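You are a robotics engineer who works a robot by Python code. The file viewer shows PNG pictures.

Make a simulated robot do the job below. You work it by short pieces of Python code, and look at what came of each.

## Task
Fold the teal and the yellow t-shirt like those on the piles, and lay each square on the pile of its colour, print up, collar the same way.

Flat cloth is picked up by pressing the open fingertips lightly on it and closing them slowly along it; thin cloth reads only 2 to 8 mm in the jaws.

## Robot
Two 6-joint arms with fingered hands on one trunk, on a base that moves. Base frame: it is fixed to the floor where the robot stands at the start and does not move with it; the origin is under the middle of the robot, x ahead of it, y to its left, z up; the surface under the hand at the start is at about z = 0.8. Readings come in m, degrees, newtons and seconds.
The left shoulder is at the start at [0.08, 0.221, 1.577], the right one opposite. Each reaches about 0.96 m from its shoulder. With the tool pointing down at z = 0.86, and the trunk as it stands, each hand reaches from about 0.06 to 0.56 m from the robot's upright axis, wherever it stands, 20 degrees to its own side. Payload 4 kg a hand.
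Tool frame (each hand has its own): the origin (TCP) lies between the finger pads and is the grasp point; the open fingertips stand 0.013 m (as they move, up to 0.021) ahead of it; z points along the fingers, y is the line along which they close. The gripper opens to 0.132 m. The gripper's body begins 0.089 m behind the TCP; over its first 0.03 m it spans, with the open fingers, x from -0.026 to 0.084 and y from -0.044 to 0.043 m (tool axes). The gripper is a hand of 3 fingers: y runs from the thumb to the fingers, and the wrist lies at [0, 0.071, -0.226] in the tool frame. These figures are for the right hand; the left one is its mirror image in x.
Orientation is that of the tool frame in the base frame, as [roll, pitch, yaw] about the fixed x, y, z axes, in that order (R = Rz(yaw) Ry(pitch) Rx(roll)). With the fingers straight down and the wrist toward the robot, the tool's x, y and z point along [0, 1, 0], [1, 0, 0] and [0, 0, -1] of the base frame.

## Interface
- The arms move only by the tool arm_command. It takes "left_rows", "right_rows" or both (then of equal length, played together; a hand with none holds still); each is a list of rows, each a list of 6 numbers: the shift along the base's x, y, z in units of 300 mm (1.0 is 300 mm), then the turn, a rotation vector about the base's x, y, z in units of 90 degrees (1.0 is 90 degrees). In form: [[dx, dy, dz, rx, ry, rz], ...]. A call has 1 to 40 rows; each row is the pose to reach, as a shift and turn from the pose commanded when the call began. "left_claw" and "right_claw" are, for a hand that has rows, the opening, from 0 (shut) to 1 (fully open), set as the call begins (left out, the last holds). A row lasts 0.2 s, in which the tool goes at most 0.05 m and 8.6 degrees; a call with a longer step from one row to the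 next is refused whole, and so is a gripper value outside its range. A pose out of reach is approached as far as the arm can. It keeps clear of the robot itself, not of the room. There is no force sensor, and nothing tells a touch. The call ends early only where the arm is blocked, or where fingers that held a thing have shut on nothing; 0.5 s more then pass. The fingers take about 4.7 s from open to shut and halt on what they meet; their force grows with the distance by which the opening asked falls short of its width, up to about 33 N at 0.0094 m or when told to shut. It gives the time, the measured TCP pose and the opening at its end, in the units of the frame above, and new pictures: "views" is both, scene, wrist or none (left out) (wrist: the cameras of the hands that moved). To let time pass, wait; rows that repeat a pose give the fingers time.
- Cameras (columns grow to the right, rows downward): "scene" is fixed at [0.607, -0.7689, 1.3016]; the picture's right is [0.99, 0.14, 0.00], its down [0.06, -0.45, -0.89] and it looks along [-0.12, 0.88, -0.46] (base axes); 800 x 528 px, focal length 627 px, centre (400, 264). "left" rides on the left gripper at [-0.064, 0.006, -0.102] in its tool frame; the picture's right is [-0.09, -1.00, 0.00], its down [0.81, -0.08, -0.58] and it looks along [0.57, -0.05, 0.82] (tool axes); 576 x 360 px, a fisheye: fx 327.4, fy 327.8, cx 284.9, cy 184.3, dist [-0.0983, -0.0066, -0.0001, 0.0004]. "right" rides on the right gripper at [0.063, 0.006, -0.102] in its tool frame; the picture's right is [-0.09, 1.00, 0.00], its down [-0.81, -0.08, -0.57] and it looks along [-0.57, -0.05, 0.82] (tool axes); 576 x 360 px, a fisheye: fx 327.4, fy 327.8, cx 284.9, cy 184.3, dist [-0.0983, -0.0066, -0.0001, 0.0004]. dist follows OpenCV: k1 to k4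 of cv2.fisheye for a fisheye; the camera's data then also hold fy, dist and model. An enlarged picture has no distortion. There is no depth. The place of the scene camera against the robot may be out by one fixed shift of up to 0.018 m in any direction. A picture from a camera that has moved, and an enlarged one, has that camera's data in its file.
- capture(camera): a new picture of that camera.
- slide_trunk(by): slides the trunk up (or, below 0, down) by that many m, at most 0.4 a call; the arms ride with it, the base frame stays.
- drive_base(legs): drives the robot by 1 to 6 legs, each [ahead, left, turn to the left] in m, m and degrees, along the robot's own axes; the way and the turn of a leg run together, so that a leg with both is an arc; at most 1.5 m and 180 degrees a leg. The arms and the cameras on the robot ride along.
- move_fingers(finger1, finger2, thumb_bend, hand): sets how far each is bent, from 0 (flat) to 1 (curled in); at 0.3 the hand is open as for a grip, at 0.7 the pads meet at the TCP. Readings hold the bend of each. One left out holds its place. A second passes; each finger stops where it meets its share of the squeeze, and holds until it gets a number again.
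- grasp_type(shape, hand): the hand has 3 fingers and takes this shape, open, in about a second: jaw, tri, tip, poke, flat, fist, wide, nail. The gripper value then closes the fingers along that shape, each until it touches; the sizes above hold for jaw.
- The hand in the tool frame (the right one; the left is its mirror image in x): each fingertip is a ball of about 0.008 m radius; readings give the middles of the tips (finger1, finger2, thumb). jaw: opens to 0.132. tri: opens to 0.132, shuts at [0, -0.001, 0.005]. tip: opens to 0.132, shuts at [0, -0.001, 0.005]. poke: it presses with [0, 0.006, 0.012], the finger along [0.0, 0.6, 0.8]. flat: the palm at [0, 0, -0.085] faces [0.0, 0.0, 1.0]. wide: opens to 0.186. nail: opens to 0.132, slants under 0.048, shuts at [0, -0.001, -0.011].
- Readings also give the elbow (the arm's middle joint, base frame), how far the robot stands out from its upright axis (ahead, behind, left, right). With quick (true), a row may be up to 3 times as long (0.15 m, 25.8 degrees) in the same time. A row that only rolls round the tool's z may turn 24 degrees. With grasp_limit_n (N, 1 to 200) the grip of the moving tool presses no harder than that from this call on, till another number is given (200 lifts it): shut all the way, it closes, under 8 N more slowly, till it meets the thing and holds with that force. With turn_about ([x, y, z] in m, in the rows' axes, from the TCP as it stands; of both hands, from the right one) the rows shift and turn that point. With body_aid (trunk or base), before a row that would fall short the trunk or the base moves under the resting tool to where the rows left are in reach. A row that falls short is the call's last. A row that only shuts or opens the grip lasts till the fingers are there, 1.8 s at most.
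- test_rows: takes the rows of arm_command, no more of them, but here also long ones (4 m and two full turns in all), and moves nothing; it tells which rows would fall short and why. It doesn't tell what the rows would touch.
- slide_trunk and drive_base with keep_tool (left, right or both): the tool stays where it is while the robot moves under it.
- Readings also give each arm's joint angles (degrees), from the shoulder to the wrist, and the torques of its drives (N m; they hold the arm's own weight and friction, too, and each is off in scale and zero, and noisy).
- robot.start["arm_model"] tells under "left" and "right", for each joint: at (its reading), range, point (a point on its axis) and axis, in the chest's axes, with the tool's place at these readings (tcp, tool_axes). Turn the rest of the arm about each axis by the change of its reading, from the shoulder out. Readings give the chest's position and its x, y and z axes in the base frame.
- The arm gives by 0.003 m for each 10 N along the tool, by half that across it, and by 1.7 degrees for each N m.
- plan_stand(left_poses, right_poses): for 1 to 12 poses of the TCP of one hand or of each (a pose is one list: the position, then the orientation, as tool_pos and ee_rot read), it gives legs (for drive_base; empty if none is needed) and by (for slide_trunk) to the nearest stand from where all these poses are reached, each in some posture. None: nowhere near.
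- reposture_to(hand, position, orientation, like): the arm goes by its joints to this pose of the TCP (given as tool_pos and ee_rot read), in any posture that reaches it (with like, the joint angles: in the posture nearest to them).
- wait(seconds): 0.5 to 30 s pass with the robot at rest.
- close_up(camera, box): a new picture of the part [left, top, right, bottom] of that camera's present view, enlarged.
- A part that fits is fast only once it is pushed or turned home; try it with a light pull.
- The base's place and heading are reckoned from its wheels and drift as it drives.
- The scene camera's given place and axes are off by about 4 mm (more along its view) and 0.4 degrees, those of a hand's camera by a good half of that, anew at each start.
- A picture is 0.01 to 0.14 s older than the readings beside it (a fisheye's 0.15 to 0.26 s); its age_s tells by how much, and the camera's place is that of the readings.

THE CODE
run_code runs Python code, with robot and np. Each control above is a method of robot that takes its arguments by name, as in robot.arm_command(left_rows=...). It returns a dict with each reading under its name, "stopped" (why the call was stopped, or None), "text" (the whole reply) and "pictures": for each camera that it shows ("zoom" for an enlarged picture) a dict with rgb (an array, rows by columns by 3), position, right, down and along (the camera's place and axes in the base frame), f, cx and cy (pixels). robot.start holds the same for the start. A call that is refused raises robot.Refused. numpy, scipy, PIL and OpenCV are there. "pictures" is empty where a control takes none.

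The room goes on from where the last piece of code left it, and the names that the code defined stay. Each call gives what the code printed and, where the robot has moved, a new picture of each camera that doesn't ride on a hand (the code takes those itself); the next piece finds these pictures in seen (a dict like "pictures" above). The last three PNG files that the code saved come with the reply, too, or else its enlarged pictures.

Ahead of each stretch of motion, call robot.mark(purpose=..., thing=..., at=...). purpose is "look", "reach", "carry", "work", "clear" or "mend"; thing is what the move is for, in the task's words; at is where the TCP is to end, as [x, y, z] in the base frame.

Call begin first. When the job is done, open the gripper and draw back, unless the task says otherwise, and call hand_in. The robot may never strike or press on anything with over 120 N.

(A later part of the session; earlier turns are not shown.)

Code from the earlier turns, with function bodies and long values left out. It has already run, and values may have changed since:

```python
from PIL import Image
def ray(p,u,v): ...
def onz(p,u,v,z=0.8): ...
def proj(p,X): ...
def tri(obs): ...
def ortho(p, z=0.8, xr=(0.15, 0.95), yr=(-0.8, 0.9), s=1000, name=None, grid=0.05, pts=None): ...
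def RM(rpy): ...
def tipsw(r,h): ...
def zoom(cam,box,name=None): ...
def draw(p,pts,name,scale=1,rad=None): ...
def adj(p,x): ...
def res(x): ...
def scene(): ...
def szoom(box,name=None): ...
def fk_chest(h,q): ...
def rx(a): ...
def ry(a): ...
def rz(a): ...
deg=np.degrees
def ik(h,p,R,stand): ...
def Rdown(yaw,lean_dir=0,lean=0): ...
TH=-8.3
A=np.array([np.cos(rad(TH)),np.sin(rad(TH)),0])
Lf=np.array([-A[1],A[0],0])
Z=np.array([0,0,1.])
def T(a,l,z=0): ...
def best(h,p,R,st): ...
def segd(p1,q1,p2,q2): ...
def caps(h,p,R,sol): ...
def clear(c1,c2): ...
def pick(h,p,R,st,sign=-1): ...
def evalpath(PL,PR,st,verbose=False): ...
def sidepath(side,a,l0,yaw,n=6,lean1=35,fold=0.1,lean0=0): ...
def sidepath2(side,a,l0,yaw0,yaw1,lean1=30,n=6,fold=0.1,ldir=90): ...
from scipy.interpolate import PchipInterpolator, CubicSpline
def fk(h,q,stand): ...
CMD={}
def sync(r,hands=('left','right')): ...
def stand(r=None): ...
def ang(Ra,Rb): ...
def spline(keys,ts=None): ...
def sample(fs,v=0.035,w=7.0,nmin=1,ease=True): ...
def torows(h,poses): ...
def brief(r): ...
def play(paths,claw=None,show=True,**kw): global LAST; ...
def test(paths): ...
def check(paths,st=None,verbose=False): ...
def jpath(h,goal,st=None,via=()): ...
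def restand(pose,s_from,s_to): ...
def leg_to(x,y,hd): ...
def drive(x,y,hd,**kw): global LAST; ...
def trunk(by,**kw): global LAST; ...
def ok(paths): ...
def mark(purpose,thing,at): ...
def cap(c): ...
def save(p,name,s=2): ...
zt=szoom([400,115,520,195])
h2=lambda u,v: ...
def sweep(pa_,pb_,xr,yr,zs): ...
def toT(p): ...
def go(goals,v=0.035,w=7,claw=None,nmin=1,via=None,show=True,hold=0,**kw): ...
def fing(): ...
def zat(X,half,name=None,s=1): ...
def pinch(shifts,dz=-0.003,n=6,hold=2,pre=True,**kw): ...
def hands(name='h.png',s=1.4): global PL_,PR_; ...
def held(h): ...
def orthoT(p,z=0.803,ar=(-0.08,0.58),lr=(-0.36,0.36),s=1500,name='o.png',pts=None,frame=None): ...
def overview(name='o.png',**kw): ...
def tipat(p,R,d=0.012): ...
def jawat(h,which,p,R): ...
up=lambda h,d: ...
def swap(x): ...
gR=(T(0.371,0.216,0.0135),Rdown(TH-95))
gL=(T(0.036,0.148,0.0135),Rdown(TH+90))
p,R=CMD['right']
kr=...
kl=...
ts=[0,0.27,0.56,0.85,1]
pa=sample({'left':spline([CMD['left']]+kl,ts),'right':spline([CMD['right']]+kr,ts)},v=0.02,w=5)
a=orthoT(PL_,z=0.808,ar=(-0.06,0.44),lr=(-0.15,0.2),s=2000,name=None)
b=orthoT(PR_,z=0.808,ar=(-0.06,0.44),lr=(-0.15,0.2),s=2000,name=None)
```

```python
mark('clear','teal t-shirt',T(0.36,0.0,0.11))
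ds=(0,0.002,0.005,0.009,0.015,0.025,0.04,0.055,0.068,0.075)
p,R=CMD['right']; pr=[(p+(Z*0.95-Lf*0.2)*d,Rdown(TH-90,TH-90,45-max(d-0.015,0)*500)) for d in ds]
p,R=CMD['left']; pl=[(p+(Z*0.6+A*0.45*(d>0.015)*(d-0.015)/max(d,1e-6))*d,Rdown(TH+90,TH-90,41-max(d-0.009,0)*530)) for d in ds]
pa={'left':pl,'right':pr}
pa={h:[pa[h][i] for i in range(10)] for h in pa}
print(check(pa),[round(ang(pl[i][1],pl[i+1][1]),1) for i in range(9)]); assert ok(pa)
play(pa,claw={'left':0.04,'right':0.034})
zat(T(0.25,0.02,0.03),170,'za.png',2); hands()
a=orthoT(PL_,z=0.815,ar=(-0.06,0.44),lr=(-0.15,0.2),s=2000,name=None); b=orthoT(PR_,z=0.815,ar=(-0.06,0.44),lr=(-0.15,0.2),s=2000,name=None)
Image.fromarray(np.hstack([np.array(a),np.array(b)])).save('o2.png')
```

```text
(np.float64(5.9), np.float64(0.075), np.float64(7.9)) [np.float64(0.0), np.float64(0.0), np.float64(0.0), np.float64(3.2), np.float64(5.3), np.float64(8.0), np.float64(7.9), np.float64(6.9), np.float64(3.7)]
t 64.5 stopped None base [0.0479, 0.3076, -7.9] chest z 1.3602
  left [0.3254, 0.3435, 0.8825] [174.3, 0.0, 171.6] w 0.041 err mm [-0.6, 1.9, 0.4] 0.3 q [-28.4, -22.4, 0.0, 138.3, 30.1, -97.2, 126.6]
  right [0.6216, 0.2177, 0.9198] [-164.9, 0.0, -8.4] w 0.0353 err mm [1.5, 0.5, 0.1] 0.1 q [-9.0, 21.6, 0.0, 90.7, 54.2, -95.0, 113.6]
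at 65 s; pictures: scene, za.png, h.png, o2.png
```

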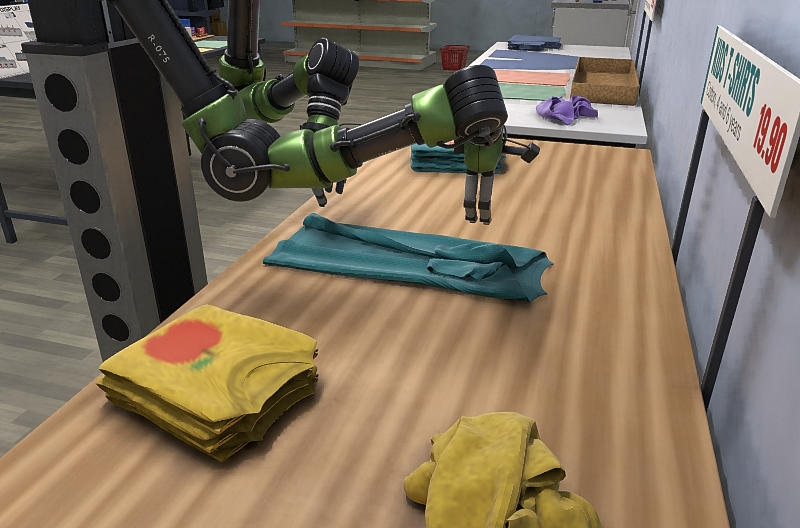

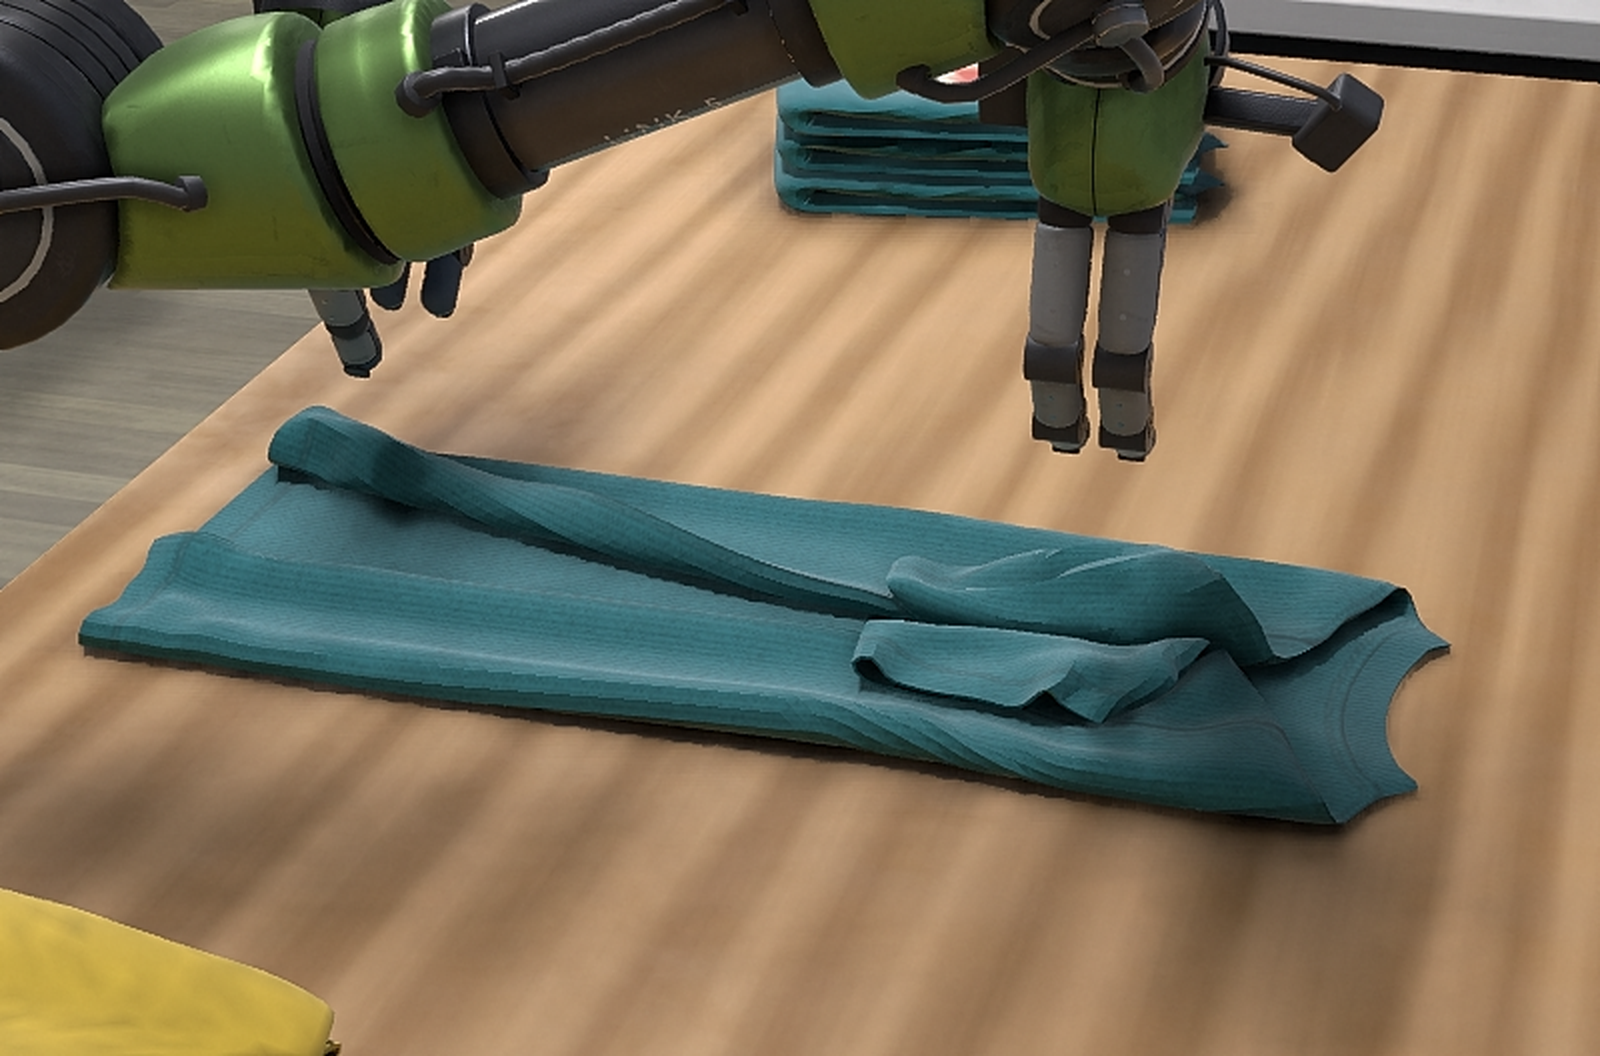

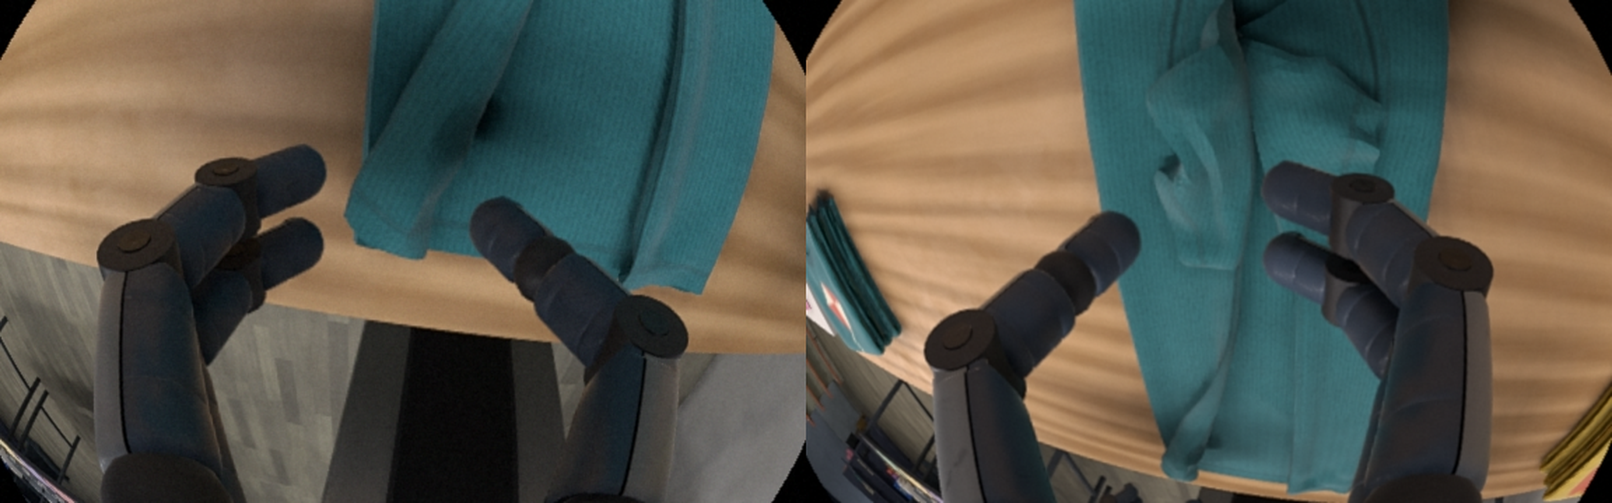

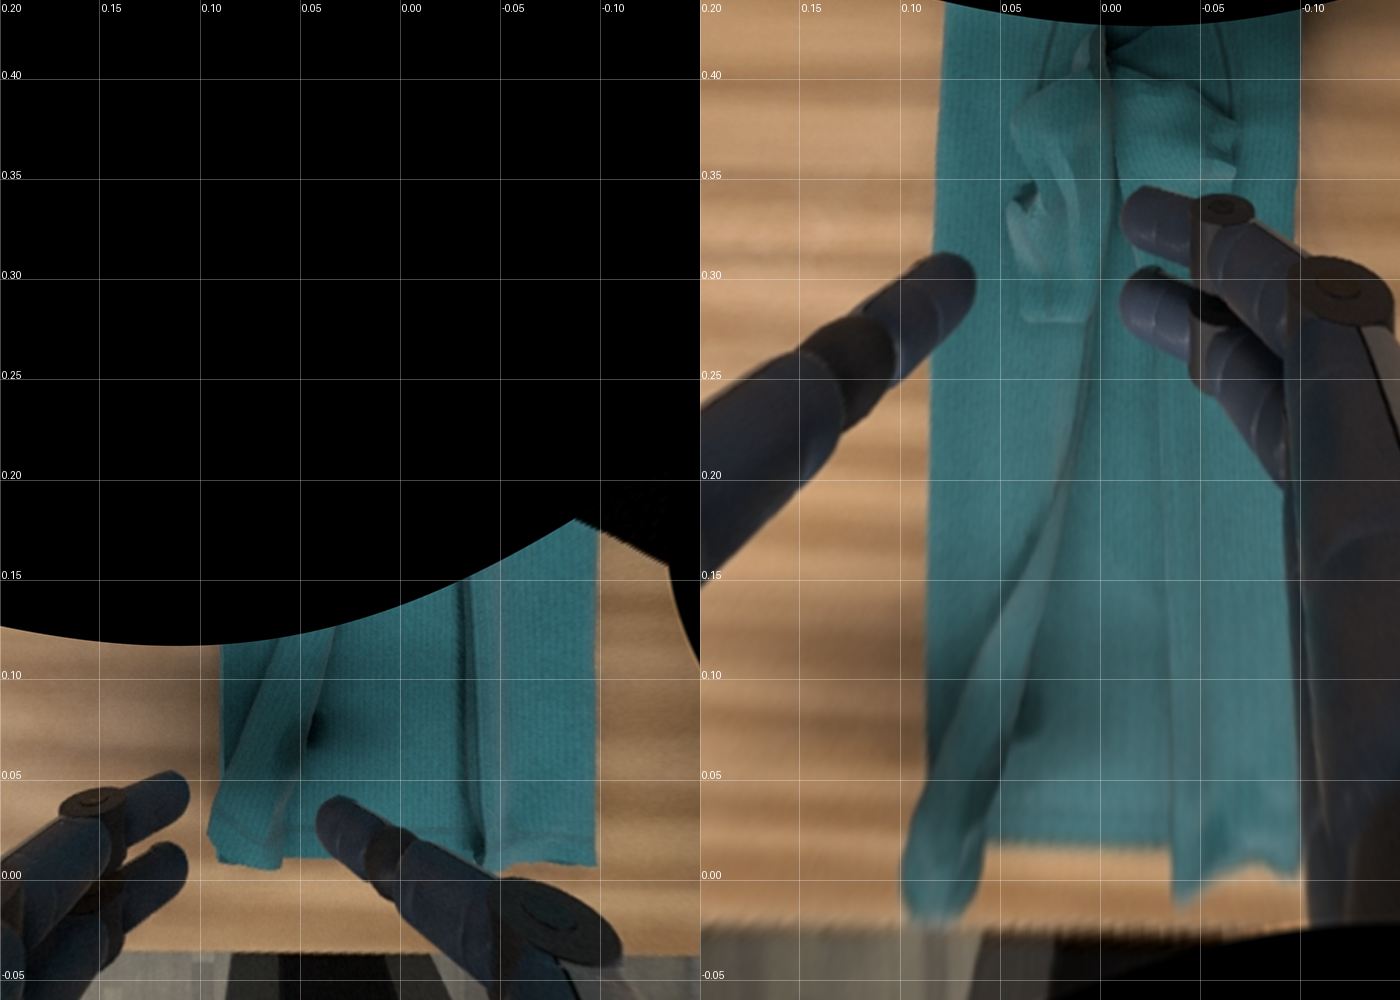

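```python
RLs=Rdown(TH+90,TH+90,20)
mark('work','turn over the edge of the teal t-shirt flap',T(0.04,0.01,0.04))
kl=[jawat('left','f',T(0.095,0.108,0.045),Rdown(TH+90,TH+90,16)),jawat('left','f',T(0.10,0.094,0.0235),RLs)]
pa=sample({'left':spline([CMD['left']]+kl,[0,0.7,1])},v=0.02,w=7)
kl2=[kl[-1]]+[jawat('left','f',T(a,l,z),RLs) for a,l,z in ((0.09,0.078,0.0215),(0.075,0.063,0.0215),(0.055,0.048,0.023),(0.042,0.036,0.024))]
pa['left']+=sample({'left':spline(kl2)},v=0.012)['left']
print(len(pa['left']),evalpath(pa['left'],[CMD['right']]*len(pa['left']),stand())); assert ok(pa); play(pa)
zat(T(0.25,0.02,0.03),170,'za.png',2); hands()
```

```text
14 (np.float64(9.1), np.float64(0.141), np.float64(8.7))
t 67.9 stopped None base [0.0479, 0.3076, -7.9] chest z 1.3602
  left [0.2988, 0.2904, 0.8386] [-160.0, -0.2, 171.5] w 0.041 err mm [-0.7, 1.5, 0.3] 0.3 q [-20.1, -30.9, 0.0, 128.5, 56.9, -77.5, 106.7]
  right [0.6216, 0.2179, 0.9196] [-164.8, 0.0, -8.3] w 0.0353 err mm [1.5, 0.7, -0.1] 0.2 q [-9.0, 21.6, 0.0, 90.6, 54.3, -95.0, 113.5]
at 68 s; pictures: scene, za.png, h.png
```

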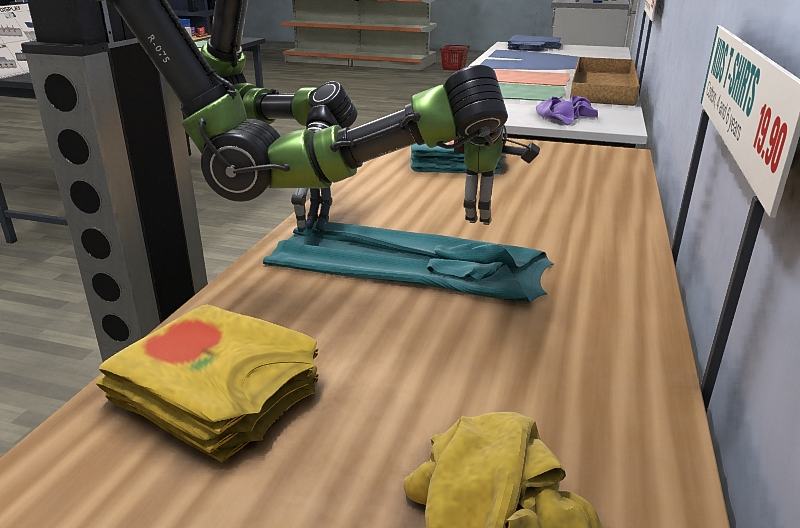

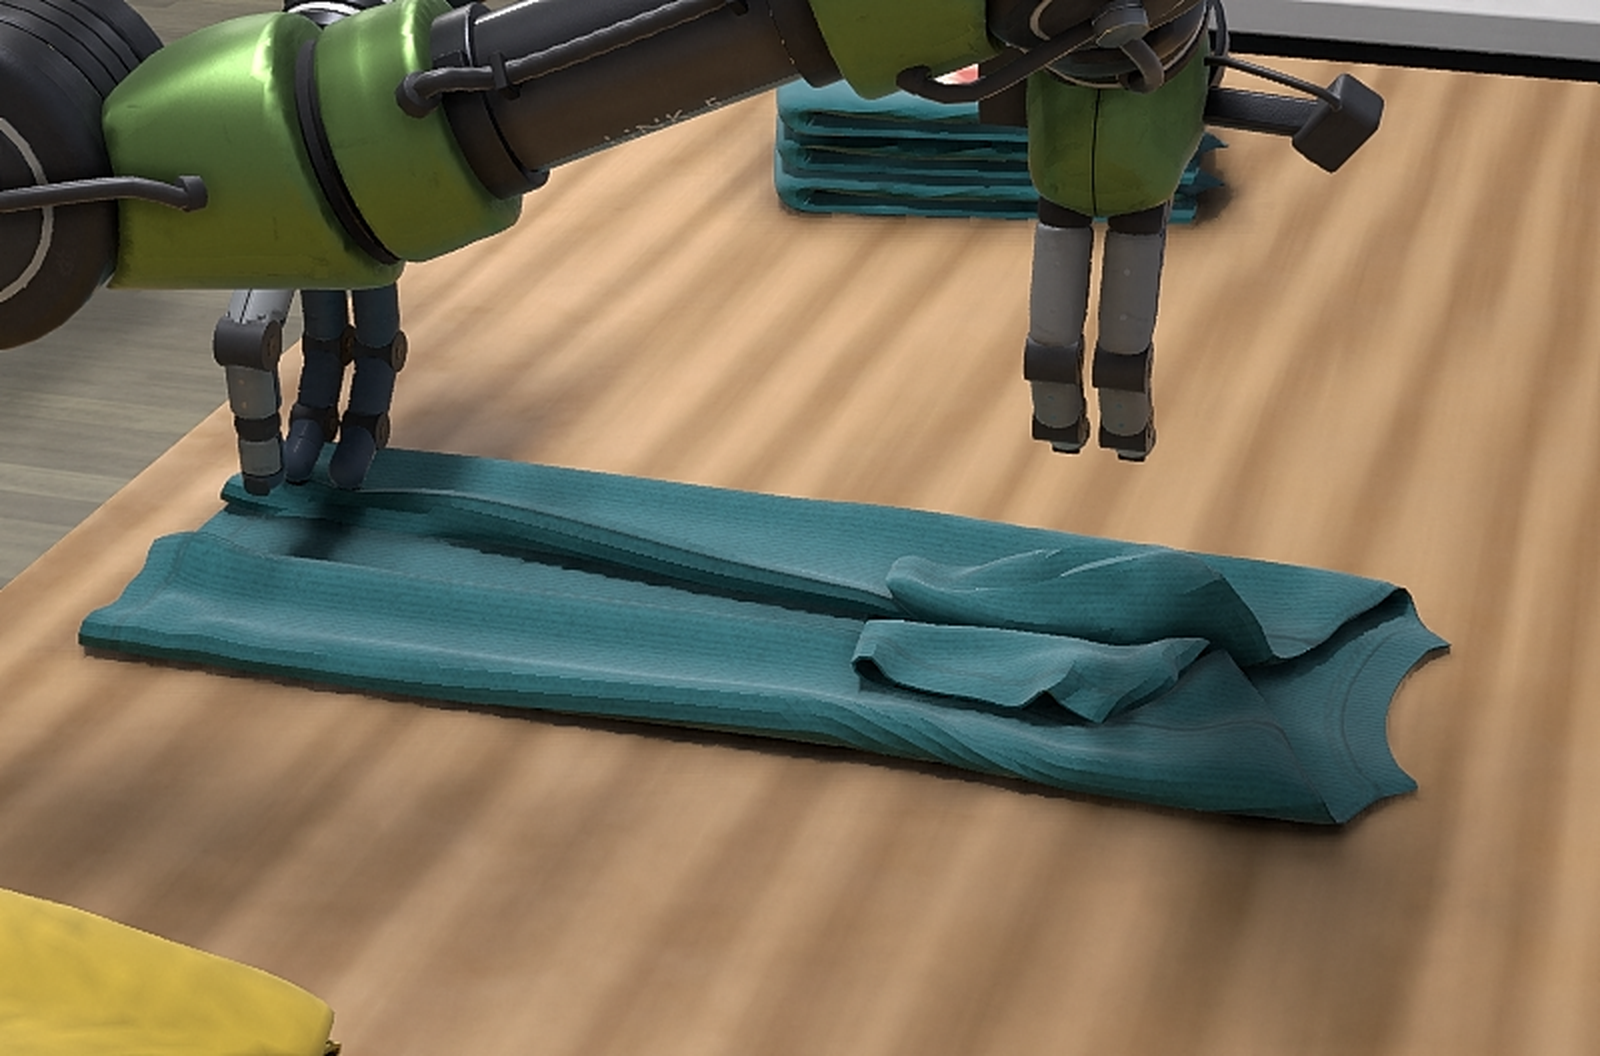

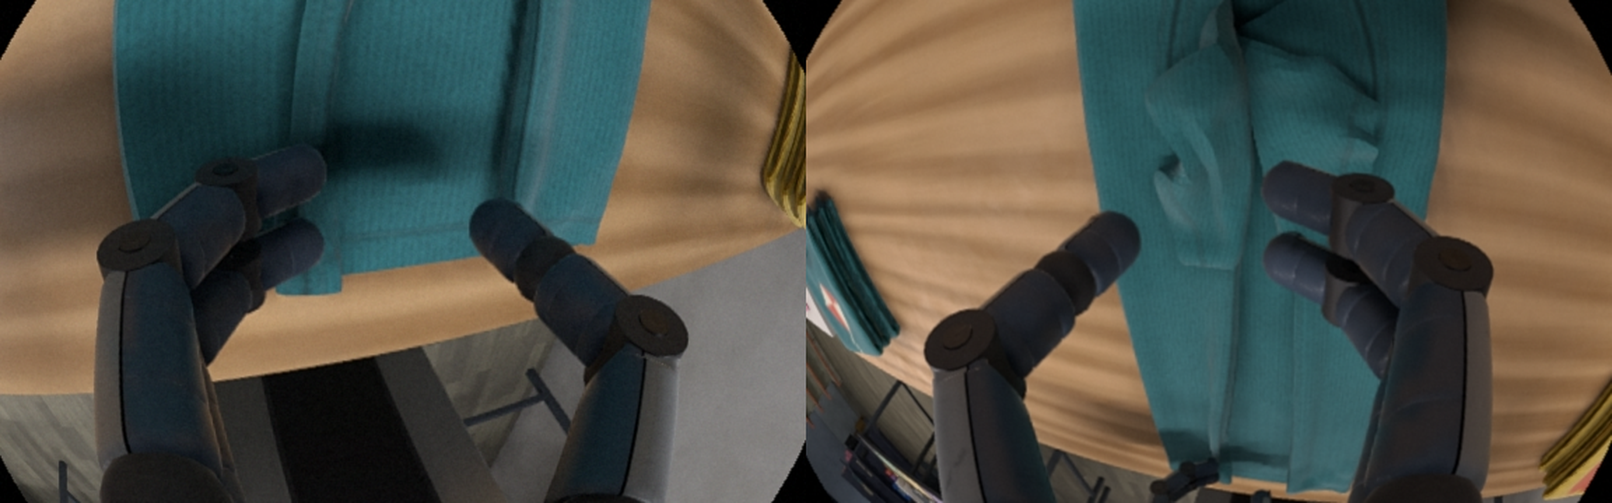

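```python
def Rlean(yaw,side,fwd,th=None):
    """fingers down with tool y at yaw (rel. to th); body leans left by side and ahead by fwd"""
    th=TH if th is None else th
    return Rdown(th+yaw,th+deg(np.arctan2(side,fwd)),np.hypot(side,fwd))
def halfpath(sg,a0,a1,l,n=13,lean=(30,45,35),fw=(0,-15,-10),k=0.9,yaws=(-90,90),z1=0.045):
    c=(a0+a1)/2; r=(a1-a0)/2; out=[]
    for t in np.linspace(0,1,n):
        q=lambda v:v[0]*(1-t)*(1-2*t)+v[1]*4*t*(1-t)+v[2]*t*(2*t-1)
        out.append((T(c-r*np.cos(np.pi*t),sg*l,0.018+(z1-0.018)*t+k*r*np.sin(np.pi*t)),Rlean(sg*(yaws[0]+(yaws[1]-yaws[0])*t),sg*q(lean),q(fw))))
    return out
for cz,back in ((1.36,0.21),(1.42,0.21),(1.36,0.25),(1.42,0.17)):
    st=(*T(-back,0)[:2],TH,cz); print(cz,back)
    for p in halfpath(1,0.028,0.455,0.085):
        s=pick('left',*p,st); print('  ',toT(p[0]),None if s is None else (s[0].round().astype(int).tolist(),round(s[1]),toT(s[3]).round(2),toT(s[4]).round(2)))
```

```text
1.36 0.21
   [0.028 0.085 0.018] ([-28, -32, 133, -9, -105, -64], 10, array([-0.27,  0.3 ,  0.22]), array([0.03, 0.14, 0.25]))
   [0.0353 0.085  0.07  ] ([-21, -30, 140, -2, -117, -56], -2, array([-0.27,  0.28,  0.22]), array([0.04, 0.16, 0.3 ]))
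   [0.0566 0.085  0.1186] ([-13, -25, 144, 6, -130, -47], -15, array([-0.25,  0.25,  0.2 ]), array([0.06, 0.18, 0.34]))
   [0.0905 0.085  0.1606] ([-6, -15, 143, 20, -143, -32], -28, array([-0.19,  0.23,  0.19]), array([0.1 , 0.2 , 0.37]))
   [0.1347 0.085  0.1934] ([-1, -6, 139, 40, -150, -7], -35, array([-0.13,  0.22,  0.18]), array([0.15, 0.22, 0.39]))
   [0.1862 0.085  0.2149] ([2, 3, 131, 60, -149, 18], -34, array([-0.07,  0.22,  0.19]), array([0.2 , 0.23, 0.4 ]))
   [0.2415 0.085  0.2236] ([4, 10, 121, 72, -144, 35], -29, array([-0.03,  0.23,  0.2 ]), array([0.26, 0.25, 0.39]))
   [0.2968 0.085  0.2194] ([5, 16, 109, 76, -136, 46], -21, array([0.01, 0.23, 0.21]), array([0.31, 0.26, 0.37]))
   [0.3483 0.085  0.2024] ([6, 20, 97, 78, -128, 53], -13, array([0.04, 0.24, 0.22]), array([0.36, 0.27, 0.35]))
   [0.3925 0.085  0.1741] ([6, 24, 85, 78, -119, 58], -4, array([0.06, 0.24, 0.23]), array([0.39, 0.28, 0.31]))
   [0.4264 0.085  0.1366] ([6, 27, 73, 77, -110, 63], 5, array([0.08, 0.24, 0.24]), array([0.42, 0.28, 0.27]))
   [0.4477 0.085  0.0925] ([6, 29, 63, 77, -100, 69], 15, array([0.08, 0.24, 0.25]), array([0.43, 0.28, 0.23]))
   [0.455 0.085 0.045] ([5, 29, 57, 76, -89, 76], 26, array([0.09, 0.24, 0.25]), array([0.42, 0.27, 0.19]))
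1.42 0.21
   [0.028 0.085 0.018] ([-28, -32, 123, -9, -96, -62], 19, array([-0.27,  0.3 ,  0.28]), array([0.03, 0.14, 0.25]))
   [0.0353 0.085  0.07  ] ([-21, -32, 130, -2, -106, -56], 9, array([-0.28,  0.28,  0.28]), array([0.04, 0.16, 0.3 ]))
   [0.0566 0.085  0.1186] ([-13, -28, 135, 5, -118, -49], -3, array([-0.27,  0.25,  0.27]), array([0.06, 0.18, 0.34]))
   [0.0905 0.085  0.1606] ([-6, -20, 136, 16, -131, -37], -16, array([-0.22,  0.23,  0.25]), array([0.1 , 0.2 , 0.37]))
   [0.1347 0.085  0.1934] ([-1, -11, 132, 31, -140, -19], -25, array([-0.16,  0.22,  0.24]), array([0.15, 0.22, 0.39]))
   [0.1862 0.085  0.2149] ([2, -2, 125, 47, -143, 2], -28, array([-0.11,  0.22,  0.24]), array([0.2 , 0.23, 0.4 ]))
   [0.2415 0.085  0.2236] ([4, 5, 115, 60, -140, 20], -25, array([-0.06,  0.23,  0.25]), array([0.26, 0.25, 0.39]))
   [0.2968 0.085  0.2194] ([5, 12, 103, 67, -133, 33], -18, array([-0.01,  0.23,  0.26]), array([0.31, 0.26, 0.37]))
   [0.3483 0.085  0.2024] ([6, 18, 90, 71, -126, 42], -11, array([0.02, 0.24, 0.27]), array([0.36, 0.27, 0.35]))
   [0.3925 0.085  0.1741] ([6, 23, 77, 73, -117, 48], -2, array([0.05, 0.24, 0.29]), array([0.39, 0.28, 0.31]))
   [0.4264 0.085  0.1366] ([6, 27, 63, 74, -107, 53], 8, array([0.08, 0.24, 0.3 ]), array([0.42, 0.28, 0.27]))
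   [0.4477 0.085  0.0925] ([6, 31, 50, 75, -97, 58], 18, array([0.1 , 0.24, 0.32]), array([0.43, 0.28, 0.23]))
   [0.455 0.085 0.045] ([5, 34, 38, 76, -85, 62], 30, array([0.11, 0.24, 0.33]), array([0.42, 0.27, 0.19]))
1.36 0.25
   [0.028 0.085 0.018] ([-23, -26, 129, -10, -107, -69], 8, array([-0.29,  0.27,  0.21]), array([0.03, 0.14, 0.25]))
   [0.0353 0.085  0.07  ] ([-18, -24, 136, -3, -119, -61], -4, array([-0.28,  0.26,  0.2 ]), array([0.04, 0.16, 0.3 ]))
   [0.0566 0.085  0.1186] ([-11, -18, 139, 6, -133, -50], -18, array([-0.24,  0.24,  0.19]), array([0.06, 0.18, 0.34]))
   [0.0905 0.085  0.1606] ([-5, -9, 138, 20, -144, -32], -29, array([-0.19,  0.22,  0.18]), array([0.1 , 0.2 , 0.37]))
   [0.1347 0.085  0.1934] ([-1, 0, 132, 40, -149, -8], -34, array([-0.13,  0.22,  0.19]), array([0.15, 0.22, 0.39]))
   [0.1862 0.085  0.2149] ([2, 8, 124, 58, -148, 16], -33, array([-0.08,  0.22,  0.19]), array([0.2 , 0.23, 0.4 ]))
   [0.2415 0.085  0.2236] ([4, 15, 113, 69, -143, 32], -28, array([-0.03,  0.23,  0.21]), array([0.26, 0.25, 0.39]))
   [0.2968 0.085  0.2194] ([5, 21, 101, 73, -135, 42], -20, array([0.  , 0.24, 0.22]), array([0.31, 0.26, 0.37]))
   [0.3483 0.085  0.2024] ([6, 26, 88, 75, -127, 49], -12, array([0.03, 0.24, 0.24]), array([0.36, 0.27, 0.35]))
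   [0.3925 0.085  0.1741] ([6, 31, 74, 76, -118, 54], -3, array([0.05, 0.24, 0.26]), array([0.39, 0.28, 0.31]))
   [0.4264 0.085  0.1366] ([6, 34, 61, 76, -108, 58], 7, array([0.07, 0.25, 0.27]), array([0.42, 0.28, 0.27]))
   [0.4477 0.085  0.0925] ([6, 37, 49, 76, -98, 63], 17, array([0.09, 0.25, 0.29]), array([0.43, 0.28, 0.23]))
   [0.455 0.085 0.045] ([5, 39, 39, 76, -87, 69], 28, array([0.1 , 0.24, 0.29]), array([0.42, 0.27, 0.19]))
1.42 0.17
   [0.028 0.085 0.018] ([-36, -37, 125, -8, -94, -54], 21, array([-0.25,  0.34,  0.3 ]), array([0.03, 0.14, 0.25]))
   [0.0353 0.085  0.07  ] ([-27, -38, 133, -1, -103, -50], 12, array([-0.27,  0.31,  0.3 ]), array([0.04, 0.16, 0.3 ]))
   [0.0566 0.085  0.1186] ([-17, -35, 139, 6, -115, -46], 0, array([-0.26,  0.27,  0.29]), array([0.06, 0.18, 0.34]))
   [0.0905 0.085  0.1606] ([-7, -27, 140, 16, -128, -37], -13, array([-0.23,  0.24,  0.27]), array([0.1 , 0.2 , 0.37]))
   [0.1347 0.085  0.1934] ([-1, -18, 138, 30, -139, -20], -24, array([-0.17,  0.22,  0.25]), array([0.15, 0.22, 0.39]))
   [0.1862 0.085  0.2149] ([2, -8, 131, 47, -143, 2], -28, array([-0.11,  0.22,  0.24]), array([0.2 , 0.23, 0.4 ]))
   [0.2415 0.085  0.2236] ([5, 0, 122, 61, -140, 22], -25, array([-0.05,  0.22,  0.24]), array([0.26, 0.25, 0.39]))
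   [0.2968 0.085  0.2194] ([6, 6, 111, 69, -134, 35], -19, array([-0.01,  0.23,  0.25]), array([0.31, 0.26, 0.37]))
   [0.3483 0.085  0.2024] ([7, 12, 99, 73, -127, 44], -12, array([0.03, 0.23, 0.26]), array([0.36, 0.27, 0.35]))
   [0.3925 0.085  0.1741] ([7, 16, 86, 74, -118, 51], -3, array([0.05, 0.24, 0.27]), array([0.39, 0.28, 0.31]))
   [0.4264 0.085  0.1366] ([7, 20, 74, 75, -109, 57], 6, array([0.07, 0.24, 0.28]), array([0.42, 0.28, 0.27]))
   [0.4477 0.085  0.0925] ([6, 23, 63, 76, -98, 62], 17, array([0.09, 0.24, 0.29]), array([0.43, 0.28, 0.23]))
   [0.455 0.085 0.045] ([6, 24, 55, 76, -87, 69], 28, array([0.1 , 0.24, 0.29]), array([0.42, 0.27, 0.19]))
at 68 s; pictures: none, as the robot has not moved
```

```python
from scipy.optimize import minimize
def halff(sg,a0,a1,l0,l1,x,k=0.88,z0=0.018,z1=0.045,Tf=None,th=None,yaws=(-90,90)):
    Tf=Tf or T; c=(a0+a1)/2; r=(a1-a0)/2; ts=np.linspace(0,1,5)
    fs=PchipInterpolator(ts,x[:5]); ff=PchipInterpolator(ts,x[5:10])
    return lambda t:(Tf(c-r*np.cos(np.pi*t),sg*(l0+(l1-l0)*t),z0+(z1-z0)*t+k*r*np.sin(np.pi*t)),Rlean(sg*(yaws[0]+(yaws[1]-yaws[0])*t),sg*float(fs(t)),float(ff(t)),th))
def cost(y,st,v=False):
    x=np.r_[35,y[:3],38,0,y[3:6],-8]; f=halff(1,0.028,0.455,0.085,0.085,x); c=0; qs=[]
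    for t in np.linspace(0,1,17):
        p,R=f(t); s=pick('left',p,R,st)
        if s is None: c+=1e4; continue
        dev=deg(np.arccos(-R[:,2]@Lf)); qs.append(s[0])
        c+=3*max(0,6-s[1])**2+0.02*max(0,dev-35)**2+1e5*max(0,0.93-s[4][2])**2
        if v: print(round(t,2),s[0].round().astype(int).tolist(),round(s[1]),round(dev),toT(s[4]).round(2))
    c+=0.02*np.sum(np.diff(np.array(qs),axis=0)**2)
    return c
for cz in (1.36,1.41):
    st=(*stand()[:3],cz)
    o=minimize(cost,[55,65,50,-30,-40,-20],args=(st,),method='Nelder-Mead',options={'maxfev':700,'xatol':0.5,'fatol':0.1}); print(cz,o.x.round(),o.fun); cost(o.x,st,True)
    if cz==1.36: YH=o.x.copy()
```

```text
1.36 [ 65.  72.  63. -36. -59. -41.] 108.85024501483507
0.0 [-21, -34, 133, -5, -101, -71] 14 55 [0.03 0.16 0.24]
0.06 [-8, -39, 139, 5, -96, -70] 8 45 [0.   0.2  0.26]
0.12 [6, -41, 141, 17, -97, -72] 6 37 [-0.01  0.23  0.27]
0.19 [17, -40, 141, 29, -102, -71] 6 33 [-0.    0.25  0.28]
0.25 [21, -36, 140, 38, -107, -62] 7 32 [0.01 0.27 0.28]
0.31 [21, -32, 138, 47, -109, -51] 6 34 [0.03 0.28 0.28]
0.38 [20, -27, 134, 56, -108, -41] 7 36 [0.06 0.29 0.28]
0.44 [18, -21, 129, 65, -106, -31] 9 38 [0.1  0.29 0.26]
0.5 [16, -15, 122, 72, -105, -21] 10 39 [0.14 0.3  0.25]
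0.56 [15, -7, 113, 78, -107, -10] 8 39 [0.19 0.3  0.24]
0.62 [13, 0, 105, 82, -108, 3] 7 37 [0.24 0.3  0.24]
0.69 [12, 7, 95, 86, -109, 15] 6 36 [0.29 0.31 0.23]
0.75 [11, 13, 85, 89, -108, 26] 7 36 [0.33 0.31 0.22]
0.81 [10, 19, 75, 89, -106, 36] 9 37 [0.36 0.31 0.2 ]
0.88 [9, 23, 66, 88, -102, 48] 13 40 [0.39 0.3  0.19]
0.94 [8, 28, 58, 84, -97, 61] 18 45 [0.41 0.29 0.18]
1.0 [6, 31, 51, 78, -91, 74] 24 52 [0.43 0.28 0.18]
1.41 [ 60.  69.  62. -29. -54. -40.] 102.90020357124867
0.0 [-21, -34, 124, -5, -93, -70] 22 55 [0.03 0.16 0.24]
0.06 [-11, -37, 130, 3, -93, -68] 17 47 [0.02 0.19 0.27]
0.12 [0, -38, 134, 12, -96, -68] 13 41 [0.01 0.22 0.29]
0.19 [9, -37, 136, 21, -101, -66] 11 37 [0.02 0.24 0.3 ]
0.25 [14, -34, 135, 31, -107, -59] 8 35 [0.03 0.26 0.31]
0.31 [17, -30, 133, 40, -109, -50] 6 34 [0.05 0.27 0.31]
0.38 [18, -26, 129, 50, -108, -42] 7 36 [0.07 0.28 0.3 ]
0.44 [17, -21, 123, 59, -106, -33] 9 37 [0.1  0.29 0.28]
0.5 [16, -14, 116, 67, -106, -24] 9 38 [0.15 0.3  0.27]
0.56 [14, -7, 108, 73, -107, -13] 8 38 [0.2  0.3  0.26]
0.62 [13, 0, 98, 78, -108, -2] 7 37 [0.25 0.3  0.25]
0.69 [12, 7, 88, 82, -109, 8] 6 36 [0.29 0.31 0.24]
0.75 [11, 14, 76, 85, -108, 18] 7 36 [0.33 0.31 0.22]
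0.81 [10, 20, 65, 87, -106, 27] 9 37 [0.36 0.31 0.2 ]
0.88 [9, 25, 54, 86, -102, 38] 13 40 [0.39 0.3  0.19]
0.94 [8, 31, 44, 83, -96, 50] 19 45 [0.41 0.29 0.18]
1.0 [6, 37, 33, 78, -88, 62] 27 52 [0.43 0.28 0.18]
at 68 s; pictures: none, as the robot has not moved
```

```python
gL=(T(0.03,0.085,0.055),Rlean(-90,23,0)); gR=(T(0.03,-0.092,0.055),Rlean(90,-23,0))
def yawpath(h,pts,yaws,sides,fwds,ts=None,Tf=None,th=None):
    """positions by spline, orientation by yaw and leans"""
    n=len(pts); ts=np.linspace(0,1,n) if ts is None else ts
    fp=PchipInterpolator(ts,np.array(pts)); fo=PchipInterpolator(ts,np.array([yaws,sides,fwds],float).T)
    return lambda s:(fp(s),Rlean(*fo(s),th=th))
fl=yawpath('left',[CMD['left'][0],T(0.05,0.04,0.07),T(0.05,0.10,0.07),gL[0]],[90,65,-20,-90],[20,20,22,23],[0,-5,-12,0],[0,0.17,0.62,1])
fr=yawpath('right',[CMD['right'][0],T(0.32,-0.06,0.10),T(0.14,-0.115,0.075),gR[0]],[-90,-55,25,90],[-15,-18,-22,-23],[0,-12,-17,0],[0,0.22,0.65,1])
pa=sample({'left':fl,'right':fr},v=0.04,w=8.2); print(len(pa['left']),check(pa,verbose=True),ok(pa))
```

```text
0 {'left': [-18, -31, 129, 58, -80, 103], 'right': [-9, 20, 92, 55, -96, 109]} 0.145
1 {'left': [-16, -31, 131, 59, -87, 98], 'right': [-8, 18, 94, 57, -99, 101]} 0.156
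2 {'left': [-13, -30, 132, 59, -94, 92], 'right': [-7, 16, 96, 57, -103, 93]} 0.167
3 {'left': [-12, -29, 133, 59, -100, 86], 'right': [-6, 14, 99, 57, -107, 85]} 0.173
4 {'left': [-10, -28, 133, 58, -105, 79], 'right': [-5, 12, 101, 56, -111, 78]} 0.169
5 {'left': [-9, -27, 133, 57, -111, 72], 'right': [-5, 11, 103, 55, -116, 71]} 0.166
6 {'left': [-9, -27, 133, 55, -116, 65], 'right': [-5, 9, 105, 53, -120, 64]} 0.165
7 {'left': [-8, -26, 133, 52, -121, 57], 'right': [-5, 7, 108, 51, -124, 56]} 0.164
8 {'left': [-8, -26, 134, 49, -125, 49], 'right': [-5, 4, 111, 48, -128, 49]} 0.165
9 {'left': [-8, -25, 134, 44, -128, 41], 'right': [-5, 2, 114, 43, -131, 40]} 0.166
10 {'left': [-9, -25, 135, 39, -131, 32], 'right': [-5, -1, 117, 39, -133, 32]} 0.158
11 {'left': [-10, -25, 135, 34, -133, 23], 'right': [-6, -4, 120, 33, -135, 22]} 0.15
12 {'left': [-11, -25, 136, 28, -134, 14], 'right': [-7, -7, 123, 27, -136, 12]} 0.144
13 {'left': [-13, -26, 137, 22, -134, 5], 'right': [-8, -10, 126, 20, -136, 2]} 0.141
14 {'left': [-15, -26, 137, 16, -134, -3], 'right': [-10, -13, 129, 14, -135, -7]} 0.14
15 {'left': [-18, -26, 138, 10, -133, -11], 'right': [-12, -16, 131, 7, -133, -16]} 0.142
16 {'left': [-20, -26, 138, 5, -132, -19], 'right': [-14, -19, 133, 2, -130, -24]} 0.148
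17 {'left': [-23, -26, 138, 0, -131, -26], 'right': [-17, -21, 135, -3, -128, -31]} 0.152
18 {'left': [-25, -27, 138, -4, -129, -34], 'right': [-20, -23, 136, -7, -126, -37]} 0.146
19 {'left': [-27, -27, 138, -8, -127, -41], 'right': [-24, -25, 137, -10, -125, -43]} 0.14
20 {'left': [-29, -27, 138, -11, -125, -47], 'right': [-27, -26, 137, -12, -123, -48]} 0.132
21 {'left': [-31, -28, 138, -14, -122, -54], 'right': [-30, -27, 138, -14, -121, -53]} 0.123
22 {'left': [-33, -28, 138, -16, -120, -60], 'right': [-34, -28, 138, -16, -120, -58]} 0.113
23 {'left': [-34, -28, 138, -16, -118, -63], 'right': [-35, -28, 138, -16, -119, -61]} 0.107
left hand would fall short: row 8, 9, 10, 11, 12, 13, 14, 15, 16, 17, 18, 19, 20, 21, 22, 23, 24 (row 8: joint 5 at its end (1 is at the shoulder); short by 0.01 m and 8.0 degrees; the last pose is in reach with the trunk moved by 0.05 m; with body_aid the robot looks for a place from which the rows are in reach)
right hand would fall short: row 7, 8, 9, 10, 11, 12, 13, 14, 15, 16, 17, 18, 19, 20, 21, 22, 23, 24 (row 7: joint 5 at its end (1 is at the shoulder); short by 0.018 m and 8.0 degrees; the last pose is in reach with the trunk moved by 0.05 m; with body_aid the robot looks for a place from which the rows are in reach)
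left fingertips at the last pose, as now bent (base frame): [[0.281, 0.339, 0.861], [0.305, 0.336, 0.861], [0.301, 0.39, 0.84]]
right fingertips at the last pose, as now bent (base frame): [[0.265, 0.216, 0.86], [0.289, 0.212, 0.86], [0.27, 0.167, 0.841]]
24 (np.float64(-20.9), np.float64(0.107), np.float64(9.9)) False
at 68 s; pictures: scene
```

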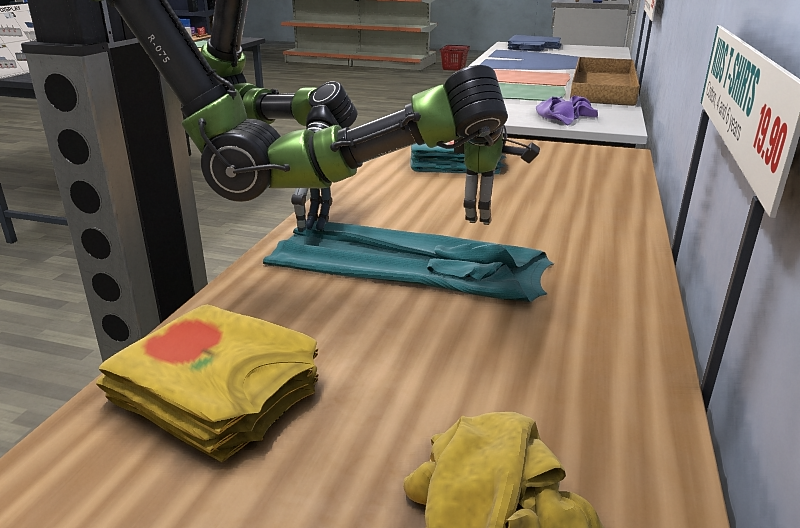

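```python
st=(*stand()[:3],stand()[3]+0.05)
def transit(pl,pr):
    fl=yawpath('left',[pl,T(0.05,0.045,0.075),T(0.055,0.095,0.055),gL[0]],[90,55,-20,-90],[20,26,30,25],[0,-14,-27,0],[0,0.2,0.6,1])
    fr=yawpath('right',[pr,T(0.31,-0.06,0.12),T(0.14,-0.115,0.06),gR[0]],[-90,-55,25,90],[-15,-24,-30,-25],[0,-22,-30,0],[0,0.22,0.65,1])
    return sample({'left':fl,'right':fr},v=0.04,w=8.2)
gL=(T(0.03,0.085,0.05),Rlean(-90,25,0)); gR=(T(0.03,-0.092,0.05),Rlean(90,-25,0))
pa=transit(CMD['left'][0]+Z*0.05,CMD['right'][0]+Z*0.05); e=check(pa,st,verbose=True); print(len(pa['left']),e)
```

```text
0 {'left': [-18, -32, 128, 59, -79, 101], 'right': [-9, 19, 92, 55, -95, 109]} 0.148
1 {'left': [-15, -32, 128, 60, -83, 91], 'right': [-8, 16, 95, 57, -96, 100]} 0.163
2 {'left': [-12, -33, 127, 61, -87, 82], 'right': [-6, 12, 98, 58, -97, 91]} 0.178
3 {'left': [-10, -33, 127, 61, -91, 72], 'right': [-5, 9, 100, 59, -98, 82]} 0.181
4 {'left': [-8, -33, 126, 60, -95, 64], 'right': [-4, 6, 102, 59, -100, 73]} 0.177
5 {'left': [-6, -33, 126, 58, -99, 55], 'right': [-3, 4, 103, 58, -102, 64]} 0.175
6 {'left': [-5, -33, 126, 55, -103, 47], 'right': [-2, 2, 105, 56, -105, 56]} 0.175
7 {'left': [-4, -33, 126, 52, -105, 39], 'right': [-2, -1, 106, 54, -108, 49]} 0.177
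8 {'left': [-3, -34, 126, 48, -107, 30], 'right': [-1, -3, 108, 50, -110, 41]} 0.179
9 {'left': [-3, -34, 127, 43, -108, 22], 'right': [-1, -5, 110, 47, -112, 32]} 0.183
10 {'left': [-3, -35, 127, 39, -108, 14], 'right': [-1, -8, 112, 43, -113, 24]} 0.18
11 {'left': [-3, -35, 128, 34, -108, 6], 'right': [-1, -11, 114, 38, -113, 15]} 0.175
12 {'left': [-4, -36, 128, 29, -106, -1], 'right': [-1, -14, 116, 33, -113, 7]} 0.171
13 {'left': [-5, -37, 129, 24, -105, -7], 'right': [-2, -17, 119, 28, -111, -1]} 0.168
14 {'left': [-8, -37, 130, 20, -102, -12], 'right': [-2, -20, 121, 23, -109, -9]} 0.164
15 {'left': [-11, -38, 130, 15, -100, -16], 'right': [-4, -23, 123, 18, -107, -16]} 0.16
16 {'left': [-14, -38, 131, 11, -99, -19], 'right': [-6, -26, 125, 13, -103, -22]} 0.157
17 {'left': [-18, -38, 131, 7, -98, -22], 'right': [-8, -29, 127, 8, -100, -26]} 0.153
18 {'left': [-21, -38, 131, 3, -98, -25], 'right': [-11, -31, 128, 4, -99, -30]} 0.149
19 {'left': [-24, -37, 131, -1, -99, -29], 'right': [-15, -32, 129, -1, -98, -34]} 0.144
20 {'left': [-26, -36, 131, -4, -100, -34], 'right': [-19, -33, 130, -4, -99, -37]} 0.139
21 {'left': [-28, -35, 131, -7, -102, -39], 'right': [-23, -33, 130, -7, -101, -41]} 0.133
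22 {'left': [-30, -34, 131, -10, -103, -45], 'right': [-26, -33, 130, -10, -103, -46]} 0.126
23 {'left': [-31, -33, 130, -12, -105, -51], 'right': [-29, -32, 130, -12, -104, -51]} 0.119
24 {'left': [-32, -31, 130, -13, -106, -58], 'right': [-32, -31, 130, -13, -106, -57]} 0.111
25 {'left': [-32, -30, 129, -13, -107, -61], 'right': [-33, -30, 129, -13, -107, -59]} 0.107
26 (np.float64(1.8), np.float64(0.107), np.float64(9.9))
at 68 s; pictures: none, as the robot has not moved
```

```python
mark('reach','teal t-shirt hem corners',gL[0])
trunk(0.055)
pa=transit(CMD['left'][0],CMD['right'][0]); print(check(pa)); assert ok(pa)
play(pa,claw={'left':0.03,'right':0.03}); fing(); hands()
a=orthoT(PL_,z=0.808,ar=(-0.06,0.2),lr=(-0.15,0.15),s=2500,name=None); b=orthoT(PR_,z=0.808,ar=(-0.06,0.2),lr=(-0.15,0.15),s=2500,name=None)
Image.fromarray(np.hstack([np.array(a),np.array(b)])).save('o2.png')
```

```text
t 69.0 stopped None base [0.0479, 0.3076, -7.9] chest z 1.4149
  left [0.2984, 0.2902, 0.8925] [-159.9, -0.2, 171.6] w 0.041 err mm [0.0, 0.0, 0.0] 0.0 q [-20.2, -30.9, 0.0, 128.4, 56.9, -77.3, 106.6]
  right [0.6212, 0.2177, 0.9736] [-164.9, 0.0, -8.3] w 0.0353 err mm [0.0, 0.0, 0.0] 0.0 q [-8.9, 21.6, 0.0, 90.5, 54.3, -95.0, 113.4]
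(np.float64(2.4), np.float64(0.107), np.float64(10.0))
t 75.6 stopped None base [0.0479, 0.3076, -7.9] chest z 1.4146
  left [0.2982, 0.3633, 0.8507] [154.8, 0.1, -8.2] w 0.0304 err mm [0.3, -0.4, 0.7] 0.2 q [-32.4, -29.6, 0.0, 128.4, -13.1, -106.4, -61.1]
  right [0.2725, 0.1883, 0.851] [155.0, -0.2, 171.8] w 0.0304 err mm [0.2, -0.3, 1.0] 0.2 q [-31.8, -30.2, 0.0, 128.9, -13.1, -106.5, -60.5]
left 0.0304 [[-0.0118, 0.0219, 0.0045], [0.0122, 0.0225, 0.0046], [-0.0002, -0.024, 0.0045]] [-2.64, -2.25, 1.71, 7.99, -0.13, -0.07, -0.36]
right 0.0304 [[0.0121, 0.0227, 0.0044], [-0.0121, 0.0229, 0.0052], [-0.0002, -0.0237, 0.0042]] [-0.28, 2.71, 2.05, 3.22, -0.27, -0.7, 0.05]
at 76 s; pictures: scene, h.png, o2.png
```

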